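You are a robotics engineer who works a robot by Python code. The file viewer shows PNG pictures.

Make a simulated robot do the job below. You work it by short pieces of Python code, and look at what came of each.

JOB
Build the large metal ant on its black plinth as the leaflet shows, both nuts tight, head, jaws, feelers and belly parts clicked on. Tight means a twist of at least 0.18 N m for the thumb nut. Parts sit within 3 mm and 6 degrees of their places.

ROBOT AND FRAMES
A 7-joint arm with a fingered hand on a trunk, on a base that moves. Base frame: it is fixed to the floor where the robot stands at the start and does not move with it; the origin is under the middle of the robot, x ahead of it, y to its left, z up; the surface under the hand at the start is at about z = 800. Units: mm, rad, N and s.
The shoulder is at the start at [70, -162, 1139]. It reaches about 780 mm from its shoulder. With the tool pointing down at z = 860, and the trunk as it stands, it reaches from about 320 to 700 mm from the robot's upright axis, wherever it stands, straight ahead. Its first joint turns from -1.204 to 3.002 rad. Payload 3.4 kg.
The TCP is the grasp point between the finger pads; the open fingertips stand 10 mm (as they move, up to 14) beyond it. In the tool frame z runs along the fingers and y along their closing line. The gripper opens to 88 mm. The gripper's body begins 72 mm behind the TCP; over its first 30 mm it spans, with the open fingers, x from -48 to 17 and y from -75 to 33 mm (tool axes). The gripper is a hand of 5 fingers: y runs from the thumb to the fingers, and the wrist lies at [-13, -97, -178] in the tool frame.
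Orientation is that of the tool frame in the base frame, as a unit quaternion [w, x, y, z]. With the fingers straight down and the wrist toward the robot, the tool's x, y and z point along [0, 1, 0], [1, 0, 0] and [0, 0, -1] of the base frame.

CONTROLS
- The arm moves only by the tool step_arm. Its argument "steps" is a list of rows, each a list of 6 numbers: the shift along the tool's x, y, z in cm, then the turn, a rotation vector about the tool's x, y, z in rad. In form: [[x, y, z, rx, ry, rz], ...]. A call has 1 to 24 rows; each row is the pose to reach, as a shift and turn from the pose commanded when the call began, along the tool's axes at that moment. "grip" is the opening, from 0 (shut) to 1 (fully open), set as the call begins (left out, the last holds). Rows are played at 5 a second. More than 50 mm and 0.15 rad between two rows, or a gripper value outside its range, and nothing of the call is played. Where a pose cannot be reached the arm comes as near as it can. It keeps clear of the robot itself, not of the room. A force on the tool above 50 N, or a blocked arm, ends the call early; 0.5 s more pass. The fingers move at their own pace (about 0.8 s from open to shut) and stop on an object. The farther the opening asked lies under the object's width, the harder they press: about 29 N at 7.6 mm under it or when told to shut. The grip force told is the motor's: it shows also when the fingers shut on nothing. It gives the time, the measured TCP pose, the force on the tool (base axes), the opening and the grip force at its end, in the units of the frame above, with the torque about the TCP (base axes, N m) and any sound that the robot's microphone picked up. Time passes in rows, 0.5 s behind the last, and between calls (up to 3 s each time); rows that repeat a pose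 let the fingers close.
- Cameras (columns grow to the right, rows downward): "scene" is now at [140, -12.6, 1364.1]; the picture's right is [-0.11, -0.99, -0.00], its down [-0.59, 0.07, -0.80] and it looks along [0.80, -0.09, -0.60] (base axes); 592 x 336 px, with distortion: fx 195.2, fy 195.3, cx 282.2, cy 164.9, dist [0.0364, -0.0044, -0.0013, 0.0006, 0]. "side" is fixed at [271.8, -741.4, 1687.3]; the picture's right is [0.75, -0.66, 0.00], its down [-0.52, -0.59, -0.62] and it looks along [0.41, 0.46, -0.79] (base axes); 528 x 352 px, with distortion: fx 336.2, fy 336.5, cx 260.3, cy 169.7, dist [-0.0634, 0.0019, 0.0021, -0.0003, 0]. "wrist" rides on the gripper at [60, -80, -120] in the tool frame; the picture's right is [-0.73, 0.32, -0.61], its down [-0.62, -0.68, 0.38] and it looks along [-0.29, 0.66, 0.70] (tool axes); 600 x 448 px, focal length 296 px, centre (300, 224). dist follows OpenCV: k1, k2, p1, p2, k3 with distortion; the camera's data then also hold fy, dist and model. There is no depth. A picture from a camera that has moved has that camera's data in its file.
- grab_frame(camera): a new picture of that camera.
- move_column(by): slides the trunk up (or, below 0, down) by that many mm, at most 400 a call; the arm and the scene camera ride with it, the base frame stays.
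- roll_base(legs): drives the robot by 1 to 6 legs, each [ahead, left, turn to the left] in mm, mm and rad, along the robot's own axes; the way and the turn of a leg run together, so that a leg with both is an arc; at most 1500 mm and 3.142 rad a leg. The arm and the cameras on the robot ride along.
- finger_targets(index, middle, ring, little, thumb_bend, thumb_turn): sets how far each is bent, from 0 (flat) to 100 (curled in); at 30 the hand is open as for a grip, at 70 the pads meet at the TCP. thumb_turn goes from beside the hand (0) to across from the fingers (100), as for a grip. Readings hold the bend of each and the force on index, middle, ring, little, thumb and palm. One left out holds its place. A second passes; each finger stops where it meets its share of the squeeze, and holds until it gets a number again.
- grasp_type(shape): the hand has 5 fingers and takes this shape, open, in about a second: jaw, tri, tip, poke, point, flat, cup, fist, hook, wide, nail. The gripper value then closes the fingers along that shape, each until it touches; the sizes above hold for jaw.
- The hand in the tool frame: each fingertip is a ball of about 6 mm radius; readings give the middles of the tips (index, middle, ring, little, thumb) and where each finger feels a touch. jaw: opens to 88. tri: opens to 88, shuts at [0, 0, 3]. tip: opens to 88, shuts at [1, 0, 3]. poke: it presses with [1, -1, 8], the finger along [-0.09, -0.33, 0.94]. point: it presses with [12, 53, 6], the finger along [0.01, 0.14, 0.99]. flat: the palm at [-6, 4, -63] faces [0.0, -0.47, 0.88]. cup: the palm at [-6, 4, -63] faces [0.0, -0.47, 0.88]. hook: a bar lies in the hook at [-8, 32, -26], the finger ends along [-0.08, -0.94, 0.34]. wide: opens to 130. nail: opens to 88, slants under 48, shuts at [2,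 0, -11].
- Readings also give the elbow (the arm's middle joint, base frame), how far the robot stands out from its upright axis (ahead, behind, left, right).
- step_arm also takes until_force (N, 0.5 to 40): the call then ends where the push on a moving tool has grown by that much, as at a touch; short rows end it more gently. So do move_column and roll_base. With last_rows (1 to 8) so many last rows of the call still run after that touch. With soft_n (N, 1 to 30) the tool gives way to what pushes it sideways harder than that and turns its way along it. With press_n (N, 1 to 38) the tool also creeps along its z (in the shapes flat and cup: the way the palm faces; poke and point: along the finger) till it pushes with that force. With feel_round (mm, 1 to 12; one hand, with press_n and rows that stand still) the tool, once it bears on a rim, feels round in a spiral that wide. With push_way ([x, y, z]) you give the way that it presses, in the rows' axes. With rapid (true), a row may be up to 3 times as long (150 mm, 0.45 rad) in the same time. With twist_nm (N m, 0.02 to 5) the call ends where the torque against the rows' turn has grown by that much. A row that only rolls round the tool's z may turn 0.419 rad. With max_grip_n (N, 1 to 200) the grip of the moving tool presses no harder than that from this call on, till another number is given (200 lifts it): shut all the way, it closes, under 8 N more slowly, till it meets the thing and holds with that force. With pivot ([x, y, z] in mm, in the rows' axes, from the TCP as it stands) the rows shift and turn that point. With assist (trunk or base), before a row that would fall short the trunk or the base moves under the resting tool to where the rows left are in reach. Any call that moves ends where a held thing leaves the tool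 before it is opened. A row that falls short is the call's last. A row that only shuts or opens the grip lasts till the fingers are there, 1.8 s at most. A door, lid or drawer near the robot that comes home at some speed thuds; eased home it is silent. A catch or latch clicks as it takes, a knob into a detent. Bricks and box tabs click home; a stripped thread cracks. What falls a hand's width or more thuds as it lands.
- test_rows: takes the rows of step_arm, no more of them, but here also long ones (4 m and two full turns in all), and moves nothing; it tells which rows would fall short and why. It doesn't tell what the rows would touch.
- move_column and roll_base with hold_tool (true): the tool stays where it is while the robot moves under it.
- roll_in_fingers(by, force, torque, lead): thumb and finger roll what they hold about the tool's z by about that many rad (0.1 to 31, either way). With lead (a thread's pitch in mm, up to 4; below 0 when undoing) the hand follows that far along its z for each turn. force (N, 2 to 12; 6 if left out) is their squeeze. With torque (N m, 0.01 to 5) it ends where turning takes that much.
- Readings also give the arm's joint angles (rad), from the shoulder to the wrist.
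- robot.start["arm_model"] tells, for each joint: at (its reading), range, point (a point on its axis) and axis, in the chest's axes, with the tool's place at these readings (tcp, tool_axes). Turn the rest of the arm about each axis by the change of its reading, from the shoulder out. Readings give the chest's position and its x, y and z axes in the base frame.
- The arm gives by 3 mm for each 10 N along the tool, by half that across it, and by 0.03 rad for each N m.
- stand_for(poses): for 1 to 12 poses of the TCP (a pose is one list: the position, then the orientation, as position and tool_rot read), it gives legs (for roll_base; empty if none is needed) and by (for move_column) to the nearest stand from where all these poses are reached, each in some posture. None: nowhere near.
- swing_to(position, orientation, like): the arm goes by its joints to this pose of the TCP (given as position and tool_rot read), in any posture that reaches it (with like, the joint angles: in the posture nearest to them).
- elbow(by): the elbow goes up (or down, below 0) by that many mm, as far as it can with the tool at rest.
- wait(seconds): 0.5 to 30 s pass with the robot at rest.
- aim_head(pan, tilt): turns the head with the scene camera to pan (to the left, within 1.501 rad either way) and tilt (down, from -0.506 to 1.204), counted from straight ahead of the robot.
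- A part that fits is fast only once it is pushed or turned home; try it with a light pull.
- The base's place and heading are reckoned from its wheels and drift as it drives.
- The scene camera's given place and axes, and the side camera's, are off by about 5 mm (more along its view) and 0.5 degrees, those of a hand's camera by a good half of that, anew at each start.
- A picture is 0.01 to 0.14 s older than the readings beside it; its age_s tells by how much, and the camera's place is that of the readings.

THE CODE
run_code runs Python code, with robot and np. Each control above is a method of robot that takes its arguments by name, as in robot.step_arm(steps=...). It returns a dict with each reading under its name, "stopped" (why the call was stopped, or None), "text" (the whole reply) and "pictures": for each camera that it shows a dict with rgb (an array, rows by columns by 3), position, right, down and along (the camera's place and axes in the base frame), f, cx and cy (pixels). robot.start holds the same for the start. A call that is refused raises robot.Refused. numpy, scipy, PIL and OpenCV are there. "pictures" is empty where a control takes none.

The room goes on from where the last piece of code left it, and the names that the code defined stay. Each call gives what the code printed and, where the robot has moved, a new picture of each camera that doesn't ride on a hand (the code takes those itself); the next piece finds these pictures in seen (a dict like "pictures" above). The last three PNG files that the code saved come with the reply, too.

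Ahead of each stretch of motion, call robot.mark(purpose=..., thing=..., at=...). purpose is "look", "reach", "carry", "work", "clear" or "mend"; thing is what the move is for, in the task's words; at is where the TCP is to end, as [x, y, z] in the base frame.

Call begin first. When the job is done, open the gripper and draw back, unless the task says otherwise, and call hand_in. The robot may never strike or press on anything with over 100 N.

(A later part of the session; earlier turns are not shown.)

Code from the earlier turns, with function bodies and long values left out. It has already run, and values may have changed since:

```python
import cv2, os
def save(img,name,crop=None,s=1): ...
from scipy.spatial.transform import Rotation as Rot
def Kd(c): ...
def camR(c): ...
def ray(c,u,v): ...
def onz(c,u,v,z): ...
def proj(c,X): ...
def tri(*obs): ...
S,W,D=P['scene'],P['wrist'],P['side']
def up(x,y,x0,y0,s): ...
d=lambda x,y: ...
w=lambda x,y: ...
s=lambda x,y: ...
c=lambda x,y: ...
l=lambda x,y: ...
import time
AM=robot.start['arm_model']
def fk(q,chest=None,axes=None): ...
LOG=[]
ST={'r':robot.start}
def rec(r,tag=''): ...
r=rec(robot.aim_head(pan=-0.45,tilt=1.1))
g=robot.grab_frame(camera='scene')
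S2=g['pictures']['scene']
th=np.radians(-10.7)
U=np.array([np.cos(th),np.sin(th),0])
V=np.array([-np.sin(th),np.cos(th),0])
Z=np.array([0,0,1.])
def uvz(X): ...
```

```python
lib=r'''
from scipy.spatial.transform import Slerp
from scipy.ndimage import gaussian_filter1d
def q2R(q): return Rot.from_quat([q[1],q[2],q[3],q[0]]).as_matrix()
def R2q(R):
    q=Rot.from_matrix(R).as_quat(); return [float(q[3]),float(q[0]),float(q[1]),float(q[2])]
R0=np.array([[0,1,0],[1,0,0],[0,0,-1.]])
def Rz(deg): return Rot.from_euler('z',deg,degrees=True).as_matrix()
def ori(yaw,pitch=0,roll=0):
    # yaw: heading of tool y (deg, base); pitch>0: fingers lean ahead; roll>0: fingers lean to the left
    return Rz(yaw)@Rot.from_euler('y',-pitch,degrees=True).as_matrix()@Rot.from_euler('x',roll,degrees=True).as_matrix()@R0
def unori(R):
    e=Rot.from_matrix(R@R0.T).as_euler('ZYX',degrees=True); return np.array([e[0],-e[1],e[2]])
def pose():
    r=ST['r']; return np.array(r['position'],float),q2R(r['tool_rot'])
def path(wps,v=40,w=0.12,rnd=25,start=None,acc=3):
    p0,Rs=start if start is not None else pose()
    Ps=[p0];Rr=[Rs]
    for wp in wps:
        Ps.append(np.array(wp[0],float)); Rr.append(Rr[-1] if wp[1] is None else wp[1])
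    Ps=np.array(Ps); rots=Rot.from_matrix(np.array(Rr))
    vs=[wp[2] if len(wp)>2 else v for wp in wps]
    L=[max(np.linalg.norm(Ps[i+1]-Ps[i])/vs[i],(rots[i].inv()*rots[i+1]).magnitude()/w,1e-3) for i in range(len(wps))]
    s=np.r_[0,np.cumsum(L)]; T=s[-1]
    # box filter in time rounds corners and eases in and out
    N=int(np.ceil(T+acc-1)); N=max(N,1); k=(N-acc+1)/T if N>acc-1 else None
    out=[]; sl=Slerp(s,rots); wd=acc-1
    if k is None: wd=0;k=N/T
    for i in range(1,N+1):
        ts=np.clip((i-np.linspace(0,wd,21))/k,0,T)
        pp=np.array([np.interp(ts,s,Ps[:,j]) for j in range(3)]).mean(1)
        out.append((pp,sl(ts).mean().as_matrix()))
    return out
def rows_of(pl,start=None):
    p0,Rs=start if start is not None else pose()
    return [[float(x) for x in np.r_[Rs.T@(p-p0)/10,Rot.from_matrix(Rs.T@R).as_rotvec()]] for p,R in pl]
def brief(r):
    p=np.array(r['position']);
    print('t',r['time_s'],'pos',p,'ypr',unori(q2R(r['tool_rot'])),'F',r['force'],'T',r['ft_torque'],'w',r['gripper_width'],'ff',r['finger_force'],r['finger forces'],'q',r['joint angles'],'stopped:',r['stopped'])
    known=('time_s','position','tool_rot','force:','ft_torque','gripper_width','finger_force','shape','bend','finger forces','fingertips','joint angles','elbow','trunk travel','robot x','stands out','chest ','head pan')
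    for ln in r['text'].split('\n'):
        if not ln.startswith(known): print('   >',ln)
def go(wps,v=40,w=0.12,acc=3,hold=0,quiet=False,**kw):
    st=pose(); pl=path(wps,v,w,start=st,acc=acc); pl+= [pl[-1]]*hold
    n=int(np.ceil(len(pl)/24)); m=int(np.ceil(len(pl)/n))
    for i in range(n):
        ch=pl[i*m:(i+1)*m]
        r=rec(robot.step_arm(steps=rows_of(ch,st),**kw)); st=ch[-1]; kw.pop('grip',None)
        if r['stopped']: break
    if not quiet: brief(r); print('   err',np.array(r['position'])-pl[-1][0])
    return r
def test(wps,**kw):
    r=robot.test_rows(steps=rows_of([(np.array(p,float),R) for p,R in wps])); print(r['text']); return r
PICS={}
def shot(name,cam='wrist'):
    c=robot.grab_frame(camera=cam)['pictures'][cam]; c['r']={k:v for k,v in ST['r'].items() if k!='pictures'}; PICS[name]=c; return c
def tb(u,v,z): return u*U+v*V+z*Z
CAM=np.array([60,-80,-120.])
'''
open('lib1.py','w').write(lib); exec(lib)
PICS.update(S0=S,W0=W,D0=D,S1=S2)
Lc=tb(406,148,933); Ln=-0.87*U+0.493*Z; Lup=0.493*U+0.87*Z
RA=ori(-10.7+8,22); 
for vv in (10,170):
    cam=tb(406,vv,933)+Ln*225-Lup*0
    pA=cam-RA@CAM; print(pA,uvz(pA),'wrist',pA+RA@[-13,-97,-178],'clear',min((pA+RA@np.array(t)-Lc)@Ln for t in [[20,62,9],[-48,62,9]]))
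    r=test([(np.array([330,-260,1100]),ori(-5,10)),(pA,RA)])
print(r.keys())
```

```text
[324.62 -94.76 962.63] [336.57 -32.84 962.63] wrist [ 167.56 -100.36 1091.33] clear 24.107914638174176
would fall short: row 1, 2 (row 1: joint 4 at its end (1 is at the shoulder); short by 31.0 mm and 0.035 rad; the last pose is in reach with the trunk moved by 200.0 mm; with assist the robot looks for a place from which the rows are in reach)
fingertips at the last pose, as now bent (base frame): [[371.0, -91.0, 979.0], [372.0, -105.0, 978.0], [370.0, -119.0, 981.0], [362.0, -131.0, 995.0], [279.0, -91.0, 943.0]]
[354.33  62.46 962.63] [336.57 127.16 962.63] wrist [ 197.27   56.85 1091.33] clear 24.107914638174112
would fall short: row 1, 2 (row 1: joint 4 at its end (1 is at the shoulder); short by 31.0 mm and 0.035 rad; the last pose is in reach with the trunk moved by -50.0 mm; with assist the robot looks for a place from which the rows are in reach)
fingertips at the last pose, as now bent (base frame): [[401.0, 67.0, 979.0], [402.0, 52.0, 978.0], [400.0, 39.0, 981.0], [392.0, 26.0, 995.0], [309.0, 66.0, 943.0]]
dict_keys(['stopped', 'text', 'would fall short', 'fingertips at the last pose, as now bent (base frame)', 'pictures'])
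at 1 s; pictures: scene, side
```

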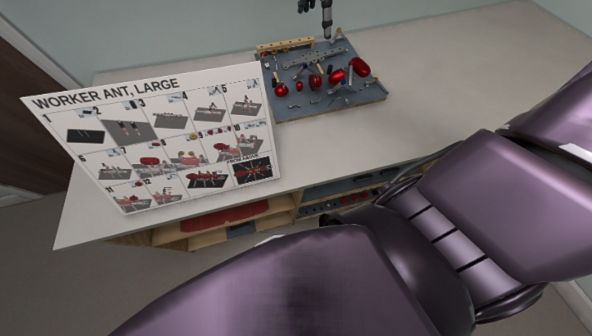

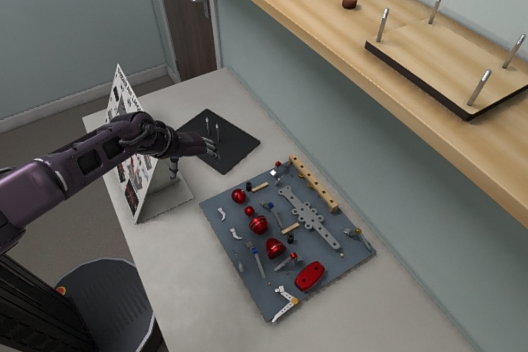

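```python
lib=r'''
from scipy.optimize import least_squares
QLO=np.array([a[0] for a in AM['range']]);QHI=np.array([a[1] for a in AM['range']])
_P=np.array(AM['point'],float);_A=np.array(AM['axis'],float);_A/=np.linalg.norm(_A,axis=1)[:,None];_Q=np.array(AM['at'])
_T=np.array(AM['tcp'],float);_RT=np.array(AM['tool_axes']).T
u_,s_,v_=np.linalg.svd(_RT);_RT=u_@v_
def rodr(a,t):
    K=np.array([[0,-a[2],a[1]],[a[2],0,-a[0]],[-a[1],a[0],0]]);return np.eye(3)+np.sin(t)*K+(1-np.cos(t))*K@K
def fks(q,stand):
    # stand: x,y,heading(deg),chest z
    h=np.radians(stand[2]);R=np.array([[np.cos(h),-np.sin(h),0],[np.sin(h),np.cos(h),0],[0,0,1.]]);t=np.array([stand[0],stand[1],stand[3]],float)+R@np.array([-3.7,-2.,0])
    o=np.zeros((7,3));ax=np.zeros((7,3))
    for i in range(7):
        p=R@_P[i]+t;a=R@_A[i];o[i]=p;ax[i]=a;Ri=rodr(a,q[i]-_Q[i]);R=Ri@R;t=Ri@(t-p)+p
    return o,R@_T+t,R@_RT,ax
def jac(o,T,ax): return np.r_[np.cross(ax,T-o).T/300,ax.T]
def logR(R):
    w=np.array([R[2,1]-R[1,2],R[0,2]-R[2,0],R[1,0]-R[0,1]])/2;s=np.linalg.norm(w);c=(np.trace(R)-1)/2
    return w if s<1e-9 else w/s*np.arctan2(s,c)
def ik(p,R,stand,q0,it=60,mg=0.05):
    q=np.array(q0,float)
    for k in range(it):
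        o,T,Rt,ax=fks(q,stand);e=np.r_[(p-T)/300,logR(R@Rt.T)]
        if np.abs(e).max()<5e-4: return q,True
        J=jac(o,T,ax);fr=np.ones(7)
        for _ in range(3):
            Jf=J*fr;dq=Jf.T@np.linalg.solve(Jf@Jf.T+1e-3*np.eye(6),e)
            bad=((q<=QLO+mg+1e-6)&(dq<0))|((q>=QHI-mg-1e-6)&(dq>0))
            if not (bad&(fr>0)).any(): break
            fr[bad]=0
        dq*=min(1,0.3/np.abs(dq).max()) if np.abs(dq).max()>0 else 1
        q=np.clip(q+dq,QLO+mg,QHI-mg)
    return q,False
def dleaf(X):
    X=np.atleast_2d(X)-Lc;a=np.maximum(np.abs(X@V)-212,0);b=np.maximum(np.abs(X@Lup)-152,0);return np.sqrt(a*a+b*b+(X@Ln)**2)
def balls(o,T,R):
    ts=np.linspace(0,1,8)[:,None]
    B=[np.c_[o[1]+(o[3]-o[1])*ts,np.full(8,62)],np.c_[o[3]+(o[5]-o[3])*ts,np.full(8,50)]]
    hb=np.array([[-13,-97,-178,52],[-13,-70,-142,48],[-13,-45,-110,45],[-13,-10,-80,40],[-13,20,-50,35],[60,-80,-120,25]],float)
    B.append(np.c_[hb[:,:3]@R.T+T,hb[:,3]]);return np.vstack(B)
def clear(q,stand):
    o,T,R,ax=fks(q,stand);B=balls(o,T,R)
    return float((dleaf(B[:,:3])-B[:,3]).min())
def stand_now():
    r=ST['r'];x,y,h=r['robot x, y, heading'];return np.array([x,y,np.degrees(h),r['chest position'][2]])
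def family(p,R,stand,q0,n=25):
    q,ok=ik(p,R,stand,q0)
    if not ok: return []
    out=[q]
    for sg in (1,-1):
        qq=q.copy();prev=None
        for k in range(n):
            o,T,Rt,ax=fks(qq,stand);nv=np.linalg.svd(jac(o,T,ax))[2][-1]
            if prev is None: nv=nv*sg*np.sign(nv[0]+1e-9)
            elif nv@prev<0: nv=-nv
            prev=nv;q2=qq+0.15*nv
            if (q2<QLO+.05).any() or (q2>QHI-.05).any(): break
            q2,ok=ik(p,R,stand,q2,8)
            if not ok: break
            qq=q2; out=out+[qq] if sg>0 else [qq]+out
    return out
QS=np.array(robot.start['joint angles'])
def best(p,R,stand,q0=None):
    f=family(np.array(p,float),R,stand,QS if q0 is None else q0)
    if not f: return None
    c=[clear(q,stand) for q in f];i=int(np.argmax(c));return round(c[i]),f[i].round(2),len(f),round(min(c))
'''
open('lib2.py','w').write(lib); exec(lib)
t0=time.time()
def mkstand(u,v,hrel,z): 
    X=tb(u,v,0); return np.array([X[0],X[1],hrel-10.7,z])
tg={'rod1':([696,24,835],10),'rod2':([702,-23,835],10),'left':([680,110,850],20),'sp2':([619,-473,830],-30),'spine':([720,-430,830],-10),'nut':([790,-340,820],-10)}
for stn in [(25,0,30,1140),(25,0,50,1140),(25,0,50,1250),(25,-100,50,1140),(25,-100,50,1250),(25,-100,50,1330),(25,-200,60,1140)]:
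    st_=mkstand(*stn); print(stn,'shoulder',uvz(fks(QS,st_)[0][1]))
    for k,(p,y) in tg.items(): print('   ',k,best(p,ori(y),st_))
print(time.time()-t0)
```

```text
(25, 0, 30, 1140) shoulder [ 162.86 -106.78 1140.3 ]
    rod1 None
    rod2 None
    left None
    sp2 (206, array([-1.08,  1.79,  0.32,  1.16,  1.37, -0.42,  0.99]), 15, 169)
    spine None
    nut None
(25, 0, 50, 1140) shoulder [ 191.06  -53.19 1140.3 ]
    rod1 (27, array([-1.1 ,  2.41,  0.12,  1.53,  0.83, -0.36,  2.01]), 3, 26)
    rod2 (35, array([-1.05,  2.38, -0.03,  1.54,  0.6 , -0.26,  2.22]), 11, 33)
    left None
    sp2 (147, array([ 0.11,  1.81, -1.43,  1.14, -0.16,  0.08,  2.89]), 20, 84)
    spine None
    nut None
(25, 0, 50, 1250) shoulder [ 191.06  -53.19 1250.3 ]
    rod1 None
    rod2 None
    left None
    sp2 (158, array([-0.18,  1.44, -1.04,  0.76, -0.3 ,  0.1 ,  2.9 ]), 19, 138)
    spine None
    nut None
(25, -100, 50, 1140) shoulder [ 191.06 -153.19 1140.3 ]
    rod1 None
    rod2 None
    left None
    sp2 (227, array([ 1.7 ,  1.9 , -2.12,  1.45,  0.93, -0.76,  1.17]), 36, 186)
    spine (179, array([-0.  ,  1.42, -0.29,  0.9 ,  1.43, -0.63,  0.33]), 43, 25)
    nut None
(25, -100, 50, 1250) shoulder [ 191.06 -153.19 1250.3 ]
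    rod1 None
    rod2 None
    left None
    sp2 (235, array([-0.67,  1.2 ,  0.21,  1.17,  0.75, -0.6 ,  1.19]), 35, 201)
    spine None
    nut None
(25, -100, 50, 1330) shoulder [ 191.06 -153.19 1330.3 ]
    rod1 None
    rod2 None
    left None
    sp2 (216, array([-0.14,  1.1 , -0.41,  0.77,  0.8 , -0.37,  1.15]), 34, 154)
    spine None
    nut None
(25, -200, 60, 1140) shoulder [ 197.78 -223.54 1140.3 ]
    rod1 None
    rod2 None
    left None
    sp2 (245, array([ 0.7 ,  1.89, -1.58,  1.61,  0.84, -0.61,  1.81]), 31, 212)
    spine (226, array([ 2.  ,  1.67, -2.48,  1.1 ,  1.28, -0.58,  0.77]), 33, 185)
    nut None
2.5947084426879883
at 1 s; pictures: none, as the robot has not moved
```

```python
ds=[np.linalg.norm(np.subtract(*fks(np.r_[QS[:3],a,QS[4:]],[0,0,0,1139])[0][[5,1]])) for a in np.arange(0.03,2.6,0.2)];print(np.round(ds))
CR=np.array([[-0.73,0.32,-0.61],[-0.62,-0.68,0.38],[-0.29,0.66,0.70]]).T
p0,Rr0=np.array(robot.start['position']),q2R(robot.start['tool_rot'])
CR=Rr0.T@camR(W); print(CR.T, Rr0.T@(W['position']-p0))
mask=np.ones((448,600),np.uint8)
cv2.fillPoly(mask,[np.array([[300,210],[380,160],[410,157],[470,178],[600,215],[600,448],[495,448],[495,410],[410,310],[290,380],[240,400],[230,380],[260,335],[300,312],[320,260]])],0)
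def fakecam(p,R):
    M=R@CR; return dict(position=p+R@CAM,right=M[:,0],down=M[:,1],along=M[:,2],f=296.3,cx=300,cy=224)
def vis(p,R,X,Nrm=None):
    M=R@CR;c=p+R@CAM;Xc=(X-c)@M;z=np.maximum(Xc[:,2],1);uu=300+296.3*Xc[:,0]/z;vv=224+296.3*Xc[:,1]/z
    ok=(Xc[:,2]>1)&(uu>2)&(uu<597)&(vv>2)&(vv<445);ok[ok]=mask[vv[ok].astype(int),uu[ok].astype(int)]>0
    res=np.sqrt(296.3**2*np.abs((X-c)@Nrm)/z**3) if Nrm is not None else 296.3/z
    return ok,res
aa,bb=np.meshgrid(np.linspace(-200,200,15),np.linspace(-140,110,10));LX=Lc+aa.reshape(-1,1)*V+bb.reshape(-1,1)*Lup
wt=np.where(aa.ravel()<130,1,0.3)
rng=np.random.default_rng(0);cands=[]
sh=np.array([70,-162,1139.])
for i in range(60000):
    p=tb(rng.uniform(200,400),rng.uniform(-150,200),rng.uniform(880,1100));e=(rng.uniform(-30,90),rng.uniform(-15,45),rng.uniform(-40,40));
    R=ori(*e);wr=p+R@[-13,-97,-178]
    if np.linalg.norm(wr-sh)<225 or wr[0]<215: continue
    if ((p+np.array([[20,62,9],[-48,62,9],[0,-57,9],[-48,62,-40]])@R.T-Lc)@Ln).min()<30: continue
    ok,res=vis(p,R,LX,Ln);cands.append(((ok*np.minimum(res,1.5)*wt).sum()/wt.sum(),ok.mean(),p,e))
cands.sort(key=lambda c:-c[0])
for c_ in cands[:10]: print(round(c_[0],2),round(c_[1],2),c_[2],np.round(c_[3]),ik(c_[2],ori(*c_[3]),stand_now(),QS))
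```

```text
[571. 573. 569. 560. 545. 525. 499. 469. 434. 395. 352. 305. 256.]
[[-0.73  0.32 -0.61]
 [-0.62 -0.68  0.38]
 [-0.29  0.66  0.7 ]] [  59.6  -79.6 -119.6]
0.98 0.78 [ 345.9     0.68 1089.49] [ 26.  -2. -32.] (array([-0.73,  2.52,  1.36,  2.46,  1.51, -1.36,  1.16]), False)
0.98 0.82 [ 350.2    68.06 1032.86] [ 31.  -5. -39.] (array([-1.03,  2.52,  1.41,  2.46,  1.24, -1.36,  1.04]), False)
0.97 0.87 [ 378.09   82.1  1066.78] [ 25.  -6. -31.] (array([-0.99,  2.52,  1.45,  2.4 ,  1.35, -1.36,  1.12]), False)
0.96 0.69 [ 398.92   34.95 1083.95] [ 22.  -8. -35.] (array([-0.86,  2.52,  1.34,  2.34,  1.42, -1.36,  1.05]), False)
0.95 0.77 [ 365.85   53.05 1043.45] [ 14.   7. -19.] (array([-1.  ,  2.52,  1.38,  2.46,  1.21, -1.36,  1.52]), False)
0.95 0.81 [ 352.4    51.2  1037.42] [ 23.   9. -24.] (array([-1.05,  2.52,  1.42,  2.46,  1.16, -1.36,  1.37]), False)
0.95 0.65 [ 351.84   21.32 1014.85] [ 16.   3. -28.] (array([-0.98,  2.52,  1.28,  2.46,  1.22, -1.36,  1.41]), False)
0.95 0.75 [ 381.26  -11.25 1075.84] [ 15.   3. -12.] (array([-0.89,  2.52,  1.37,  2.43,  1.37, -1.36,  1.51]), False)
0.94 0.65 [ 369.96   41.51 1048.89] [ 17.   4. -35.] (array([-0.87,  2.52,  1.28,  2.46,  1.25, -1.36,  1.32]), False)
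0.94 0.7 [ 371.26   75.21 1017.14] [ 25.   5. -35.] (array([-1.1 ,  2.52,  1.36,  2.46,  1.01, -1.36,  1.23]), False)
at 1 s; pictures: none, as the robot has not moved
```

```python
from scipy.optimize import minimize
aa,bb=np.meshgrid(np.linspace(-200,200,21),np.linspace(-140,110,14));LX=Lc+aa.reshape(-1,1)*V+bb.reshape(-1,1)*Lup
wt=np.where(aa.ravel()<130,1,0.3)
TIPS=np.array([[20,62,9],[-48,62,9],[0,-57,9],[-48,62,-40]])
def score(q,stn):
    if (q<QLO+0.12).any() or (q>QHI-0.12).any(): return -1
    o,p,R,ax=fks(q,stn)
    if o[5][0]<225 or o[3][1]>-250: return -1
    if ((p+TIPS@R.T-Lc)@Ln).min()<35 or (p+TIPS@R.T)[:,2].min()<840: return -1
    B=balls(o,p,R)
    if (dleaf(B[:,:3])-B[:,3]).min()<25 or (B[:,2]-B[:,3]).min()<850: return -1
    ok,res=vis(p,R,LX,Ln); return (ok*np.minimum(res,1.5)*wt).sum()/wt.sum()-0.02*np.abs(q-QS).sum()
for zc in (1138.6,1280):
    stn=stand_now();stn[3]=zc;res_=[]
    for i in range(15000):
        q=QS+rng.normal(size=7)*0.55; sc=score(q,stn)
        if sc>0: res_.append((sc,q))
    res_.sort(key=lambda c:-c[0])
    for sc,q in res_[:3]:
        for i in range(2500):
            q2=q+rng.normal(size=7)*rng.choice([0.02,0.06]);s2=score(q2,stn)
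            if s2>sc: sc,q=s2,q2
        o,p,R,ax=fks(q,stn);ok,res=vis(p,R,LX,Ln);print(zc,round(sc,2),ok.mean().round(2),res[ok].mean().round(2),p,unori(R),q,'elbow',o[3],'wrist',o[5])
```

```text
1138.6 0.85 0.99 0.85 [ 388.17  -97.09 1129.76] [ 38.95   6.77 -10.  ] [-0.17  2.42  0.61  2.39  1.71 -0.58  0.74] elbow [ 134.05 -355.32 1374.53] wrist [ 285.52 -156.32 1294.5 ]
1138.6 0.78 0.98 0.8 [ 389.3   -66.29 1086.01] [65.11  9.73 -9.48] [-0.35  2.4   0.53  2.36  2.04 -0.25 -0.05] elbow [ 174.46 -360.88 1354.7 ] wrist [ 321.21 -173.01 1244.62]
1138.6 0.89 0.97 0.94 [ 392.16  -34.77 1103.12] [ 47.74   3.63 -15.55] [-0.69  2.45  1.18  2.37  1.45 -0.94  0.89] elbow [ 240.5  -341.49 1327.84] wrist [ 293.42  -90.56 1271.42]
1280 0.76 0.98 0.8 [ 404.22  -50.86 1110.23] [ 70.07  -1.83 -16.17] [-0.94  2.44  0.85  2.37  1.05 -0.58  0.61] elbow [ 282.03 -347.9  1412.62] wrist [ 337.93 -123.86 1287.61]
1280 0.74 0.98 0.77 [ 414.19  -96.72 1180.97] [ 39.56  -2.5  -11.12] [-0.59  2.44  0.75  2.35  1.38 -0.72  0.9 ] elbow [ 225.91 -348.81 1474.72] wrist [ 331.59 -136.5  1362.02]
1280 0.7 0.99 0.72 [ 424.06 -120.92 1207.31] [35.31 -2.14 -7.39] [-0.43  2.43  0.59  2.27  1.64 -0.62  0.7 ] elbow [ 193.82 -352.43 1493.4 ] wrist [ 344.53 -164.53 1388.85]
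at 1 s; pictures: none, as the robot has not moved
```

```python
wt=np.where(aa.ravel()<130,1,0.3)*np.where(bb.ravel()<30,1,0.2)
stn=stand_now();out=[]
for q in ([-0.69,2.44,1.18,2.37,1.45,-0.94,0.89],[-0.35,2.4,0.53,2.36,2.04,-0.25,-0.05],[-0.9,2.3,1.0,2.3,1.3,-0.9,0.9]):
    q=np.array(q);sc=score(q,stn)
    for i in range(6000):
        q2=q+rng.normal(size=7)*rng.choice([0.01,0.03,0.08]);s2=score(q2,stn)
        if s2>sc: sc,q=s2,q2
    o,p,R,ax=fks(q,stn);ok,res=vis(p,R,LX,Ln);print(round(sc,2),ok.mean().round(2),res[ok&(bb.ravel()<-50)].mean().round(2),p,unori(R),q,'elbow',o[3],'wrist',o[5])
    test([(np.array([400,-170,1105]),ori(20)),(p,R)]);out.append((p,R))
```

```text
0.88 0.98 0.88 [ 393.3   -34.24 1105.63] [ 46.49   3.48 -14.19] [-0.69  2.45  1.19  2.36  1.47 -0.94  0.89] elbow [ 240.37 -341.41 1328.03] wrist [ 296.67  -90.48 1275.  ]
every row is in reach
fingertips at the last pose, as now bent (base frame): [[424.0, 6.0, 1105.0], [435.0, -3.0, 1108.0], [444.0, -12.0, 1114.0], [448.0, -21.0, 1132.0], [360.0, -69.0, 1101.0]]
0.78 0.97 0.75 [ 383.41  -62.22 1079.18] [64.52 10.17 -7.73] [-0.35  2.42  0.51  2.39  2.02 -0.21 -0.01] elbow [ 176.77 -358.04 1356.13] wrist [ 318.56 -171.73 1237.25]
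every row is in reach
fingertips at the last pose, as now bent (base frame): [[401.0, -15.0, 1085.0], [414.0, -20.0, 1086.0], [425.0, -27.0, 1091.0], [433.0, -36.0, 1108.0], [363.0, -105.0, 1069.0]]
-1 0.66 1.06 [ 430.64  -98.88 1014.28] [35.74 -2.03 -6.89] [-0.9  2.3  1.   2.3  1.3 -0.9  0.9] elbow [ 254.91 -378.02 1266.46] wrist [ 352.08 -144.56 1195.74]
every row is in reach
fingertips at the last pose, as now bent (base frame): [[468.0, -65.0, 1010.0], [477.0, -76.0, 1010.0], [485.0, -87.0, 1015.0], [490.0, -97.0, 1032.0], [391.0, -127.0, 1015.0]]
at 1 s; pictures: scene, side
```

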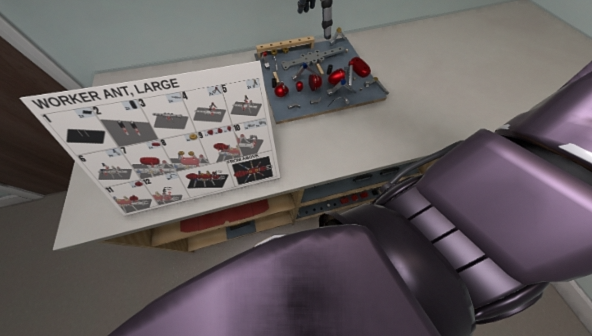

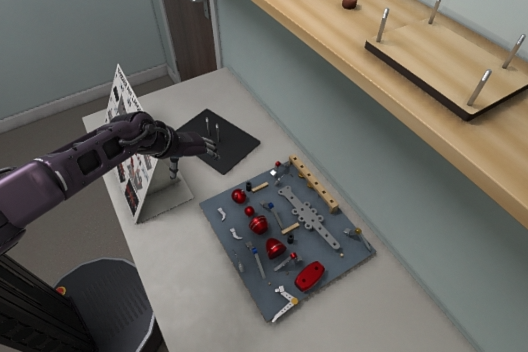

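```python
pL=np.array([393,-36,1105.]);RL=ori(46,3.5,-14)
robot.mark(purpose="look",thing="leaflet",at=pL.tolist())
r=go([([405,-170,1112],ori(20,1,-6)),(pL,RL)])
def avg(name,cam='wrist',n=4):
    c=shot(name,cam); im=[c['rgb'].astype(float)]+[robot.grab_frame(camera=cam)['pictures'][cam]['rgb'].astype(float) for i in range(n-1)]
    c['rgb']=np.clip(np.mean(im,0)+.5,0,255).astype(np.uint8); return c
def rect(c,O,ex,ey,xr,yr,s):
    xs=np.arange(xr[0],xr[1],1/s);ys=np.arange(yr[0],yr[1],1/s);gx,gy=np.meshgrid(xs,ys)
    X=np.array(O)+gx.reshape(-1,1)*ex+gy.reshape(-1,1)*ey
    Xc=(X-c['position'])@camR(c);x=Xc[:,0]/Xc[:,2];y=Xc[:,1]/Xc[:,2];K,dd=Kd(c);r2=x*x+y*y;k=1+dd[0]*r2+dd[1]*r2*r2
    xd=x*k+2*dd[2]*x*y+dd[3]*(r2+2*x*x);yd=y*k+dd[2]*(r2+2*y*y)+2*dd[3]*x*y
    return cv2.remap(c['rgb'],(K[0,0]*xd+K[0,2]).reshape(gx.shape).astype(np.float32),(K[1,1]*yd+K[1,2]).reshape(gx.shape).astype(np.float32),cv2.INTER_LANCZOS4)
c=avg('L1')
save(c['rgb'],'a.png',None,2)
save(rect(c,Lc,-V,-Lup,(-225,225),(-160,165),3.3),'b.png')
```

```text
t 4.4 pos [ 394.3  -35.5 1104.5] ypr [ 45.79   3.67 -13.89] F [-0.2, 0.5, -0.3] T [0.05, 0.04, 0.02] w 87.9 ff 0.0 [0.1, 0.0, 0.1, 0.0, 0.0, 0.0] q [-0.583, 2.482, 1.056, 2.363, 1.484, -0.84, 0.911] stopped: None
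   > joints allow a turn about the tool's z of: [0.524, -1.396]
   err [ 1.3  0.5 -0.5]
at 4 s; pictures: scene, side, a.png, b.png
```

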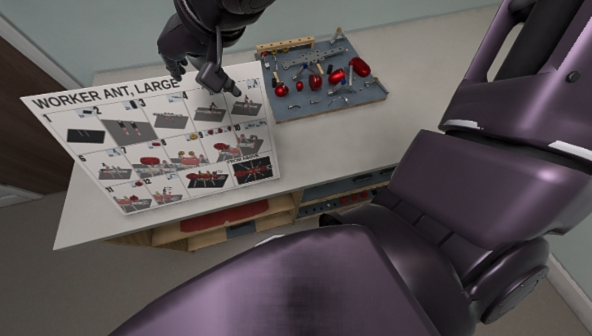

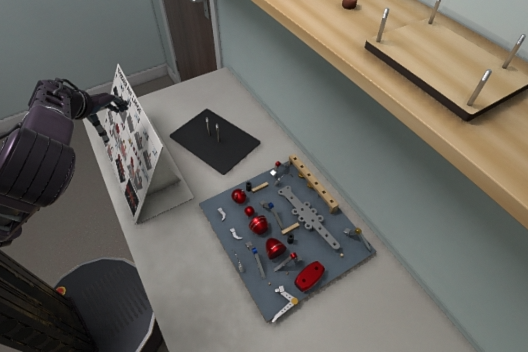

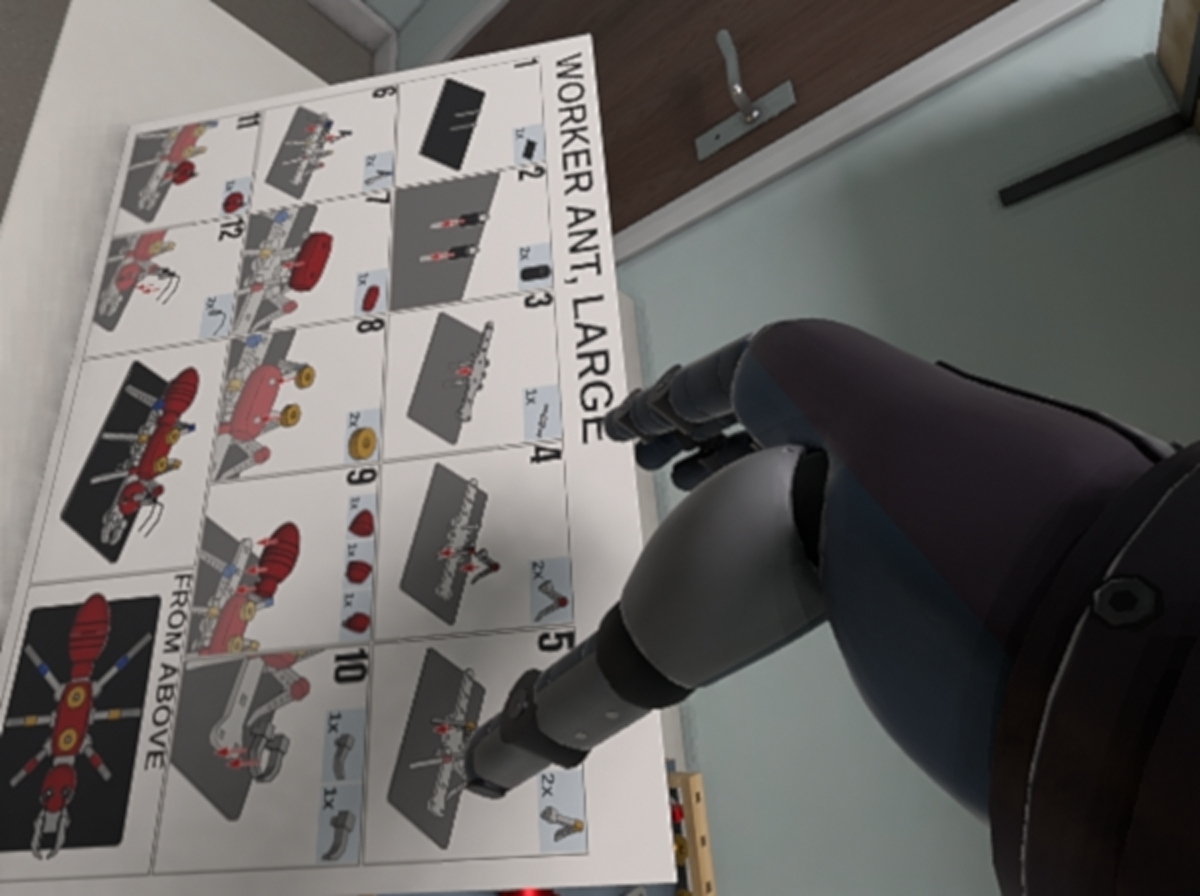

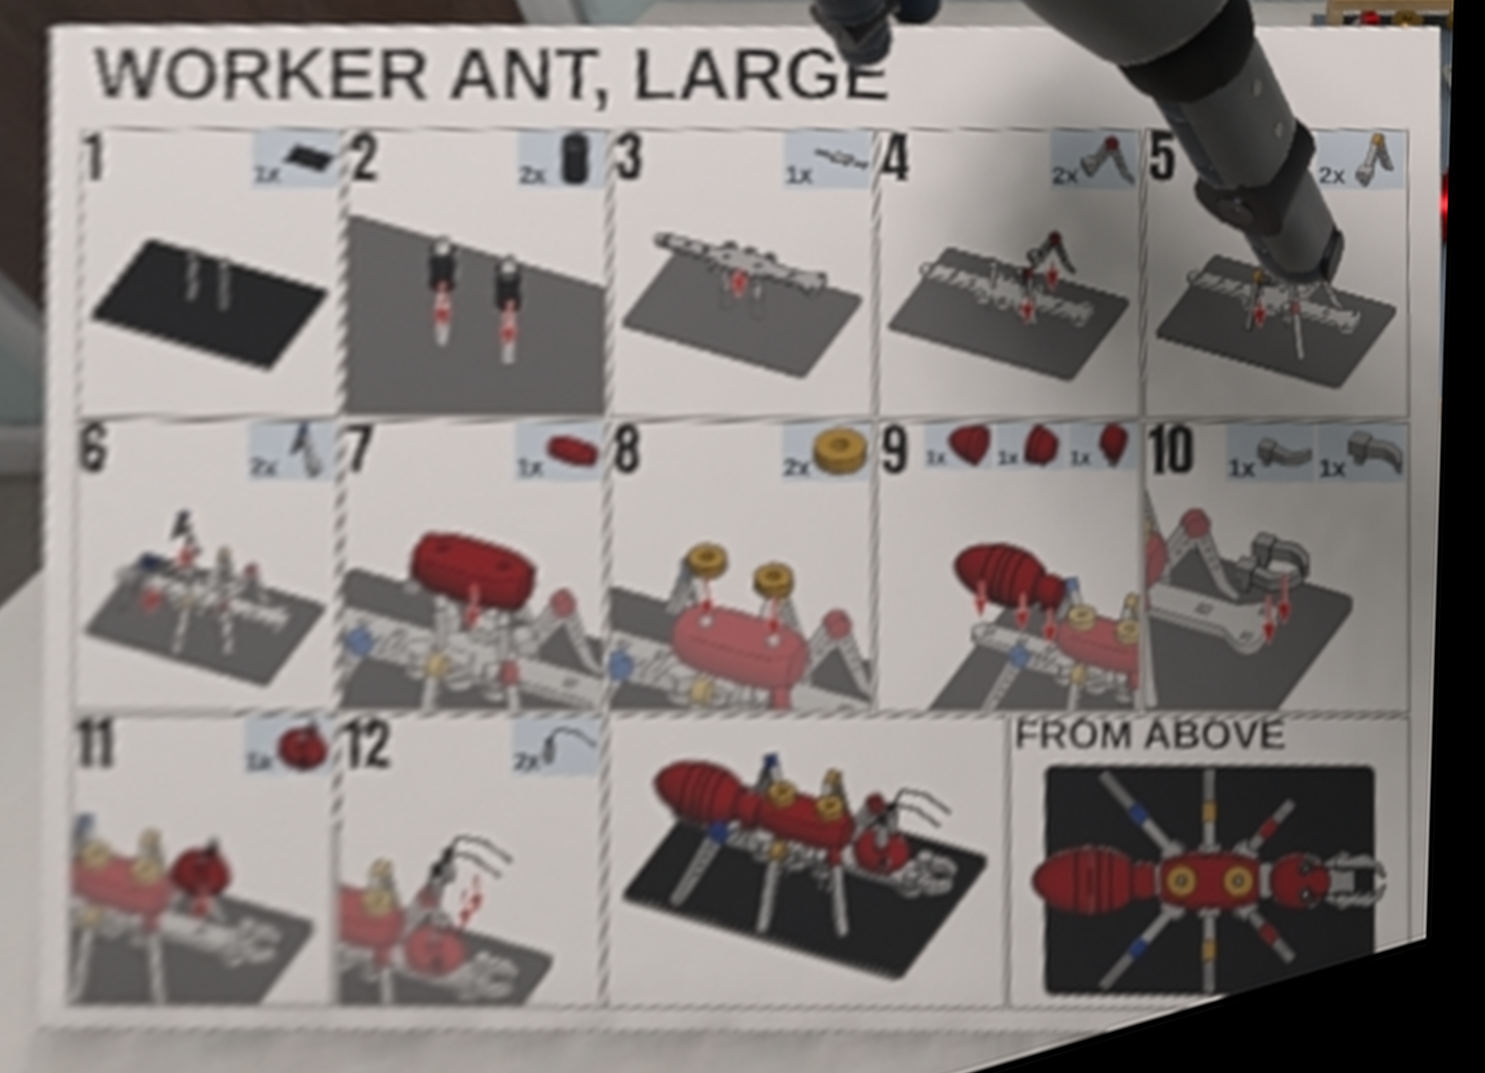

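```python
c=avg('L1',n=10)
def sharp(im,s=3,a=0.8):
    f=im.astype(np.float32); return np.clip(f+a*(f-cv2.GaussianBlur(f,(0,0),s)),0,255).astype(np.uint8)
def gam(im,g=0.7): return (255*(im/255.)**g).astype(np.uint8)
save(gam(sharp(rect(c,Lc,-V,-Lup,(75,205),(55,150),10),9)),'a.png')
save(gam(sharp(rect(c,Lc,-V,-Lup,(35,205),(-35,58),8),7)),'b.png')
save(gam(sharp(rect(c,Lc,-V,-Lup,(-130,82),(55,148),7),7)),'c.png')
shot('D1','side');
```

```text
at 4 s; pictures: a.png, b.png, c.png
```

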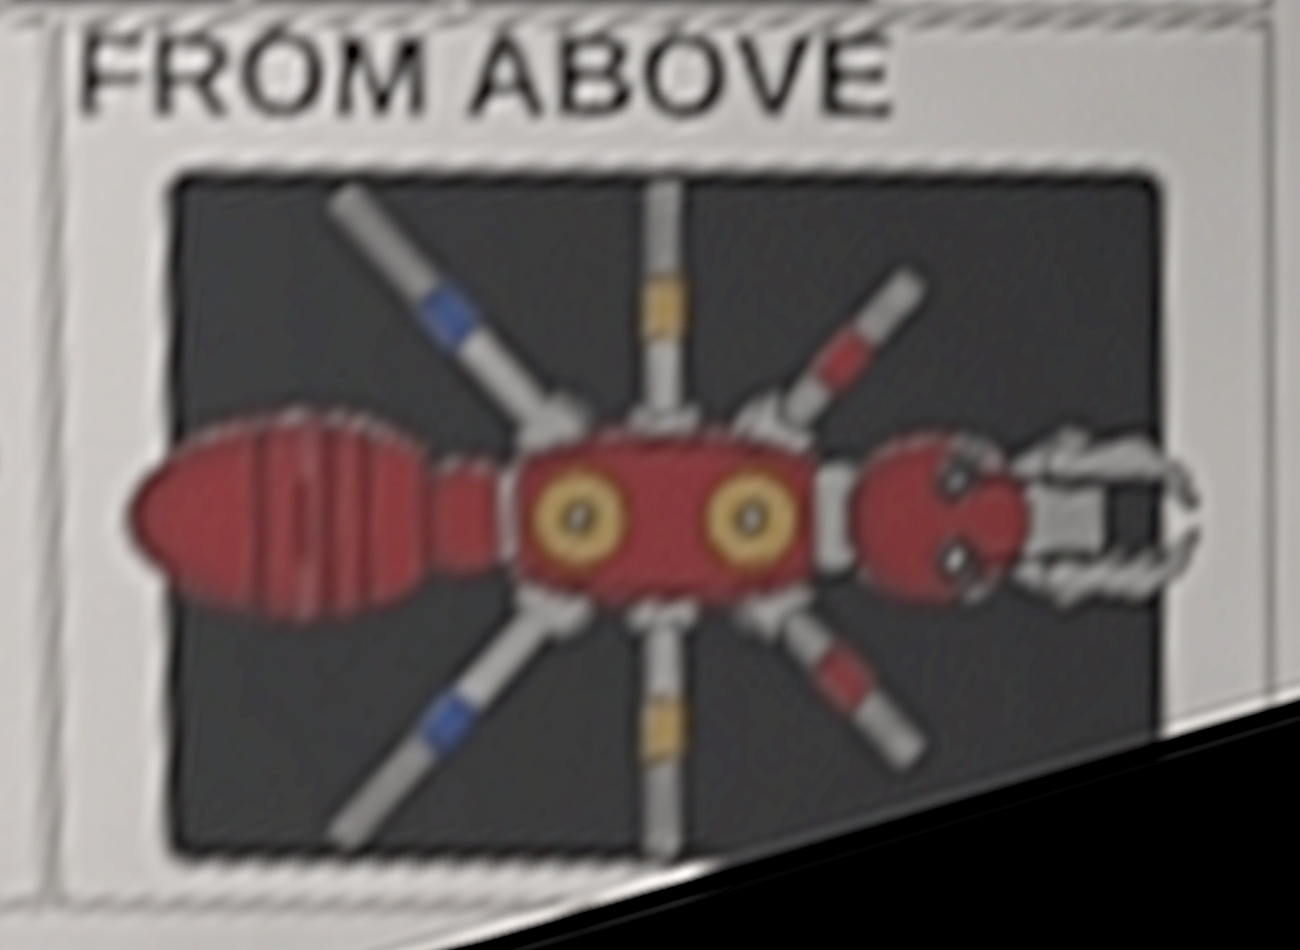

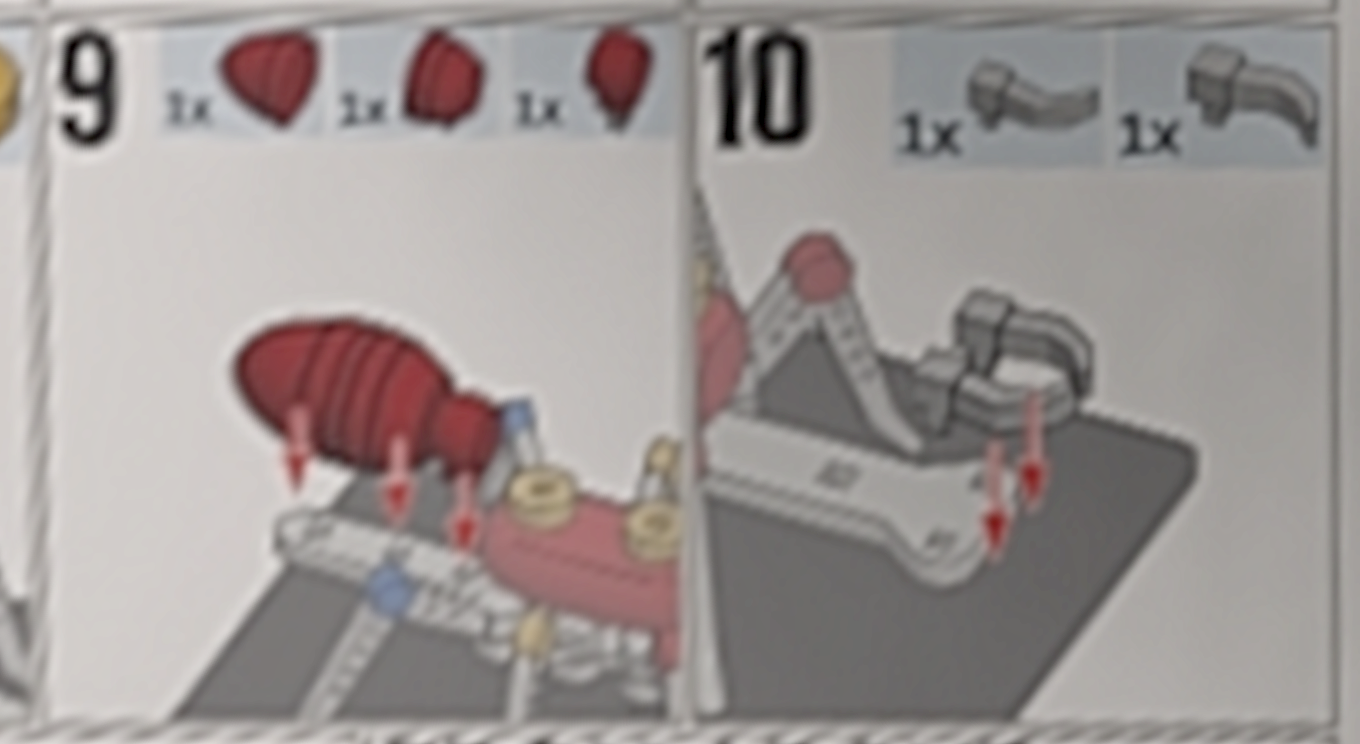

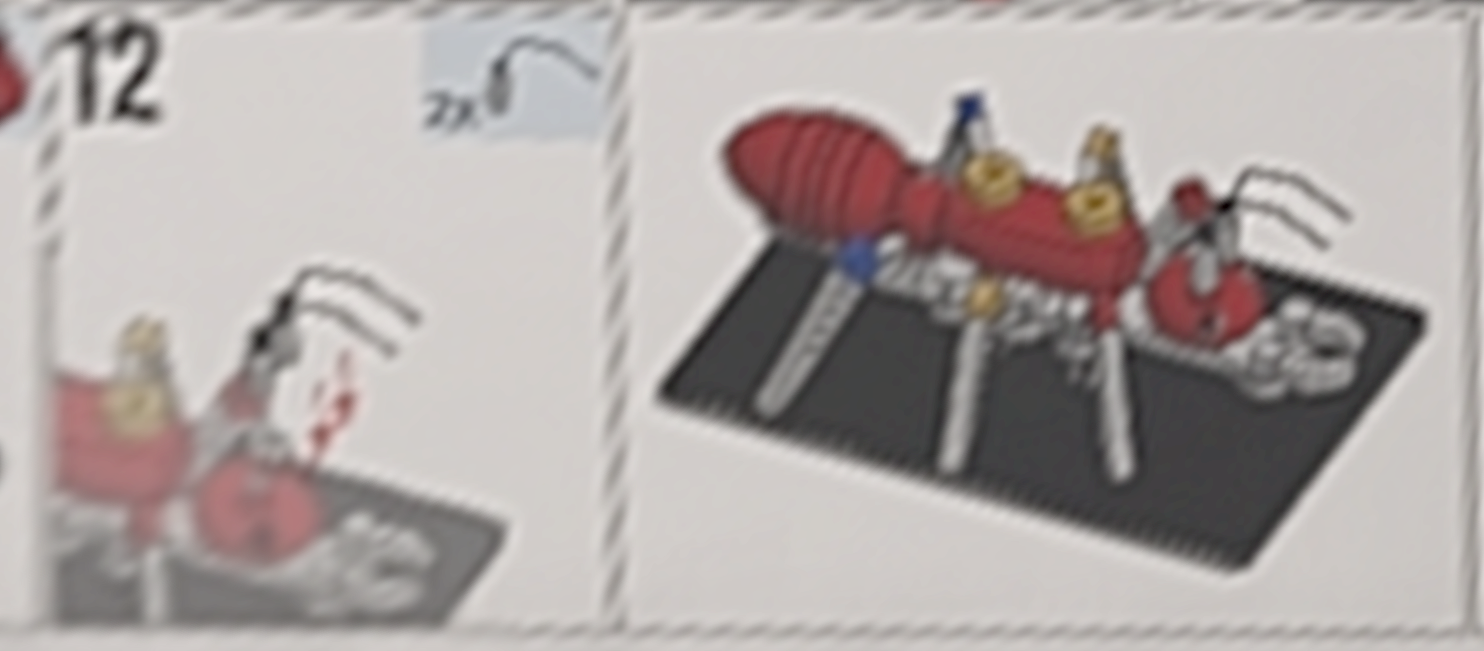

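```python
save(gam(sharp(rect(c,Lc,-V,-Lup,(-45,205),(-122,-33),6),5)),'a.png')
save(gam(sharp(rect(c,Lc,-V,-Lup,(-205,42),(-35,58),6),7)),'b.png')
D1=avg('D1','side',10)
save(gam(sharp(rect(D1,[0,0,820],-V,-U,(-330,530),(-920,-500),1.8),4)),'c.png')
```

```text
at 4 s; pictures: a.png, b.png, c.png
```

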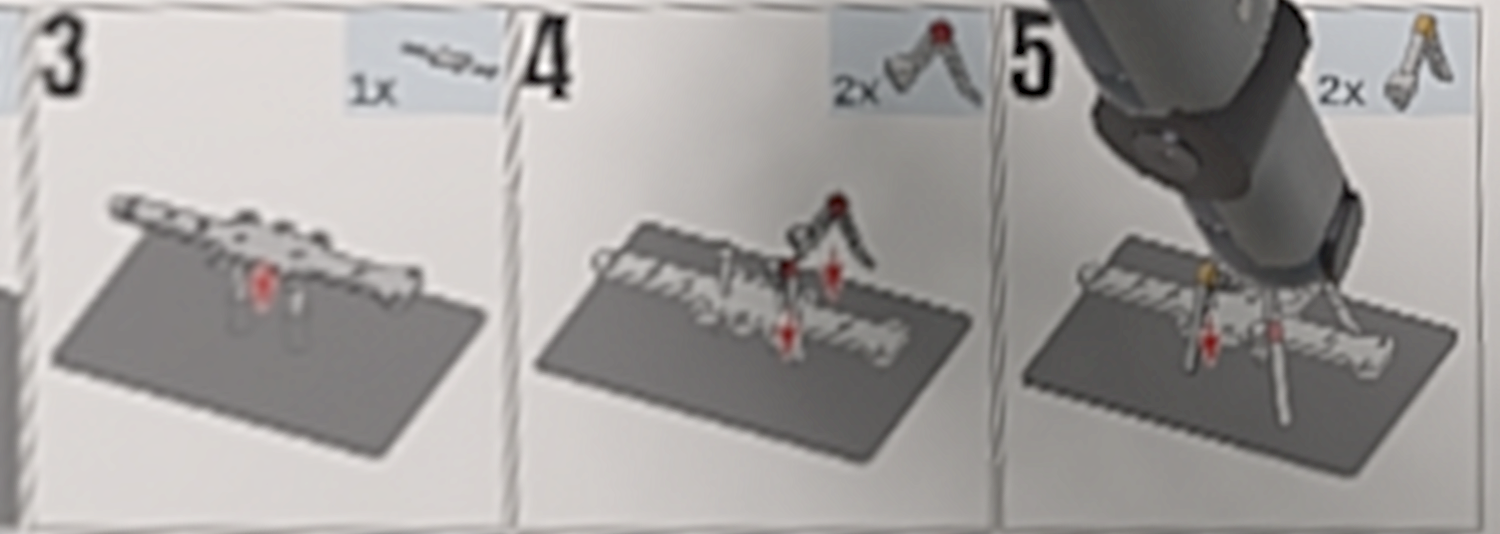

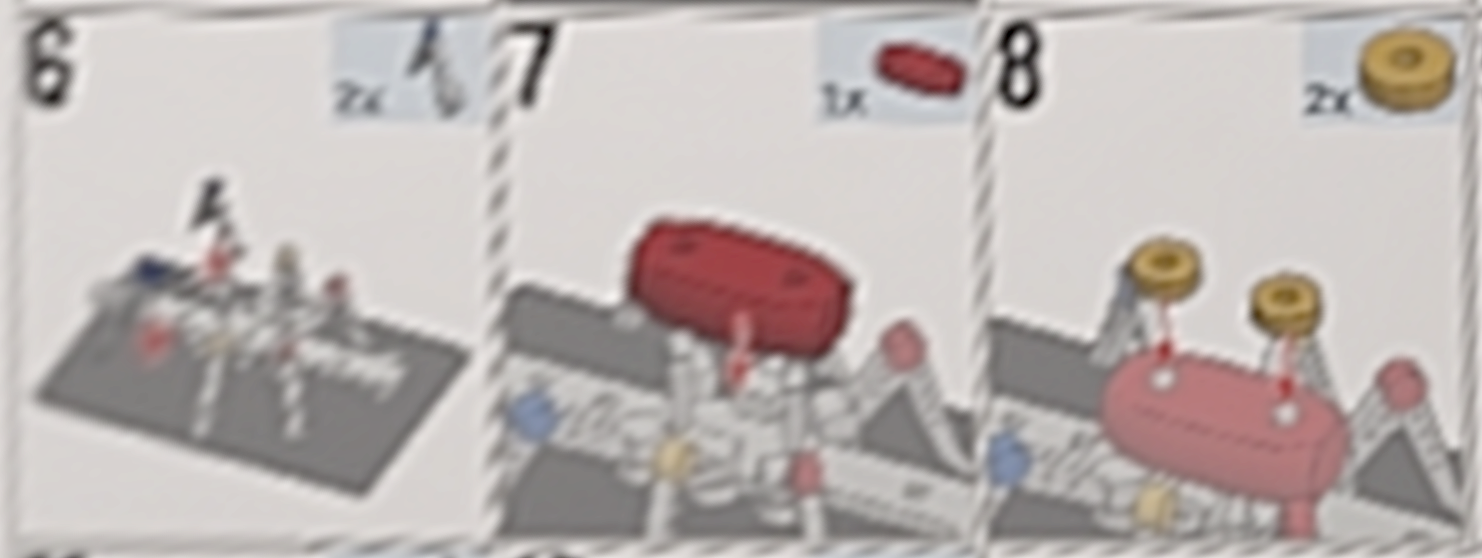

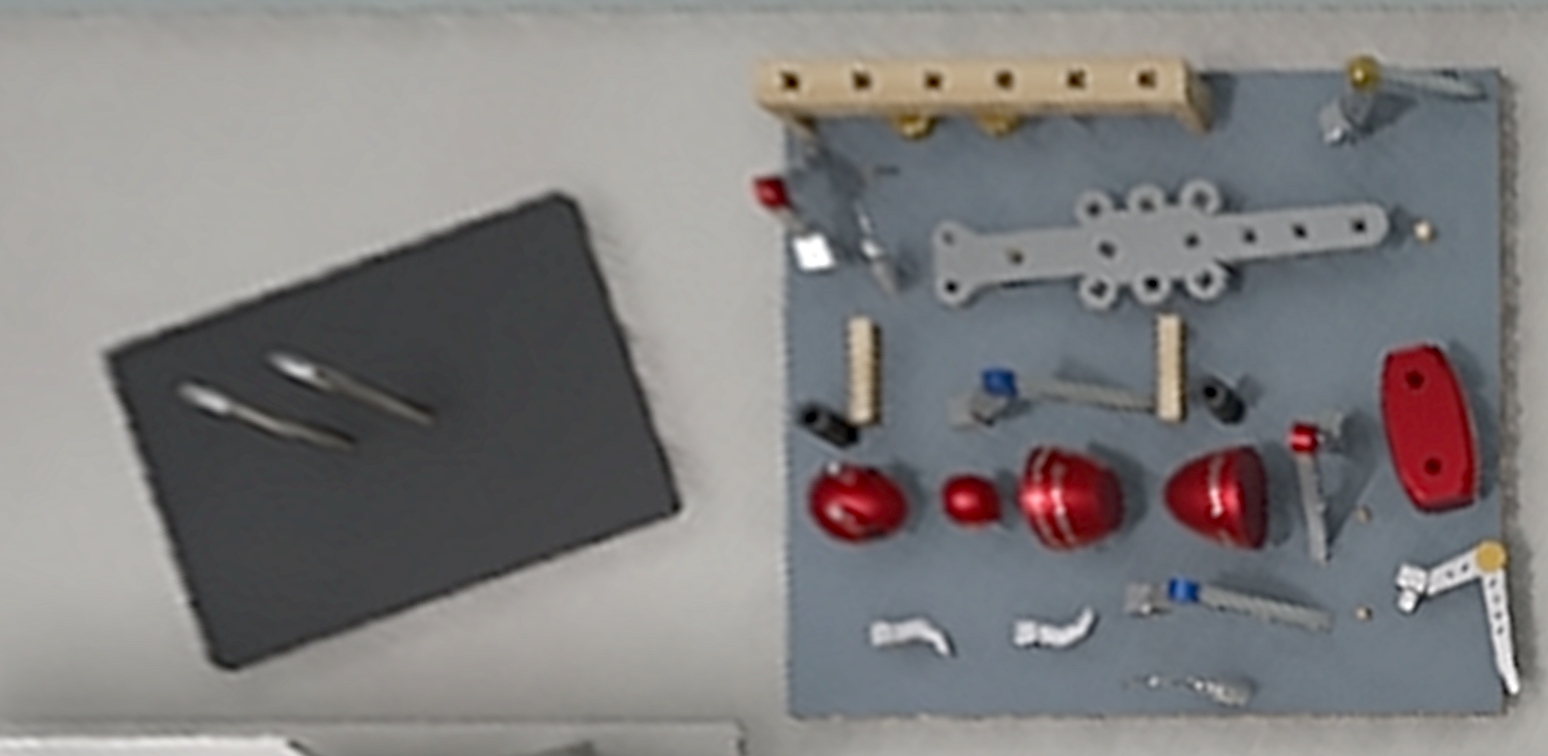

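```python
lib=r'''
def margin(q):
    return float(min(np.min(np.r_[q-QLO,QHI-q][np.r_[0:3,4:14]]),(q[3]-0.3)))
def quality(p,R,stn,q0=None,full=False):
    bestv=None
    for qq in ([q0] if q0 is not None else [])+[np.array([-0.5,1.9,0.0,1.2,1.0,-0.5,1.0]),np.array([0.3,1.7,-1.0,1.2,1.5,-0.7,0.0])]:
        f=family(np.array(p,float),R,stn,qq,14)
        for q in f:
            c=clear(q,stn);m=margin(q);sc=min(c,70)+min(m,0.35)*150
            if bestv is None or sc>bestv[0]: bestv=(round(sc),round(c),round(m,2),q.round(2))
        if f: break
    return bestv
'''
open('lib3.py','w').write(lib); exec(lib)
t0=time.time()
for yaw in (-125,-100,-80,-36,10,56,100,125):
    res=[]
    for vv in (-50,50,150,250,350):
        for hh in (30,50,70):
            for zz in (1150,1230,1310):
                b=quality([700,0,870],ori(yaw),mkstand(25,vv,hh,zz))
                if b: res.append((b[0],vv,hh,zz,b))
    res.sort(key=lambda a:-a[0]);print(yaw,len(res))
    for a in res[:3]: print('    ',a)
print(time.time()-t0)
```

```text
-125 6
     (106, 250, 70, 1150, (106, 69, 0.24, array([-0.83,  1.96, -0.72,  1.  ,  2.51, -1.17,  2.28])))
     (95, 350, 70, 1150, (95, 53, 0.28, array([-0.58,  1.8 , -1.06,  0.84,  2.52, -1.14,  2.08])))
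     (85, 350, 70, 1230, (85, 51, 0.23, array([ 0.78,  1.46, -2.29,  0.55,  2.37, -1.19,  2.11])))
-100 23
     (122, 150, 70, 1150, (122, 78, 0.36, array([-0.79,  2.1 , -0.53,  1.29,  2.14, -1.03,  2.38])))
     (122, 250, 70, 1150, (122, 74, 0.36, array([-0.2 ,  1.92, -0.98,  1.32,  1.85, -1.05,  2.34])))
     (122, 250, 70, 1230, (122, 81, 0.37, array([-0.55,  1.7 , -0.61,  1.15,  1.73, -1.04,  2.4 ])))
-80 33
     (122, 150, 70, 1150, (122, 70, 0.46, array([-0.61,  2.1 , -0.65,  1.49,  1.81, -0.87,  2.37])))
     (122, 150, 70, 1310, (122, 73, 0.4, array([ 1.09,  1.33, -2.17,  1.09,  1.41, -1.  ,  2.45])))
     (122, 250, 70, 1150, (122, 70, 0.48, array([-0.47,  2.08, -1.03,  1.51,  1.86, -0.61,  2.24])))
-36 43
     (104, 150, 70, 1230, (104, 51, 0.39, array([-0.62,  1.92, -0.72,  1.62,  0.77, -0.54,  2.62])))
     (101, 50, 70, 1310, (101, 48, 0.41, array([ 1.17,  1.33, -2.16,  1.32,  0.85, -0.86,  2.29])))
     (101, 150, 70, 1310, (101, 49, 0.4, array([ 1.04,  1.52, -2.16,  1.39,  0.7 , -0.69,  2.38])))
10 44
     (107, 50, 70, 1230, (107, 55, 0.37, array([-0.64,  1.89, -0.59,  1.58, -0.02, -0.32,  2.63])))
     (105, 50, 70, 1310, (105, 53, 0.35, array([ 1.12,  1.47, -2.21,  1.35,  0.15, -0.34,  2.22])))
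     (104, -50, 70, 1310, (104, 52, 0.39, array([ 1.2 ,  1.27, -2.18,  1.25,  0.54, -0.43,  1.9 ])))
56 37
     (122, 50, 70, 1230, (122, 70, 0.91, array([ 0.57,  1.66, -1.51,  1.25,  0.02,  0.38,  1.6 ])))
     (122, 50, 70, 1310, (122, 80, 0.51, array([ 0.85,  1.4 , -2.06,  0.97,  0.62,  0.48,  1.14])))
     (122, 150, 70, 1150, (122, 70, 0.62, array([-0.05,  1.95, -1.39,  1.31,  0.83,  0.74,  1.04])))
100 7
     (50, 50, 70, 1230, (50, 28, 0.15, array([ 0.5 ,  1.34, -1.1 ,  0.53,  2.68, -1.27, -1.94])))
     (41, -50, 70, 1150, (41, 7, 0.23, array([ 1.45,  1.37, -1.96,  0.75,  2.64, -1.18, -1.65])))
     (41, 50, 70, 1150, (41, 14, 0.18, array([-0.04,  1.58, -0.54,  0.84,  2.68, -1.23, -1.8 ])))
125 0
35.80589175224304
at 4 s; pictures: none, as the robot has not moved
```

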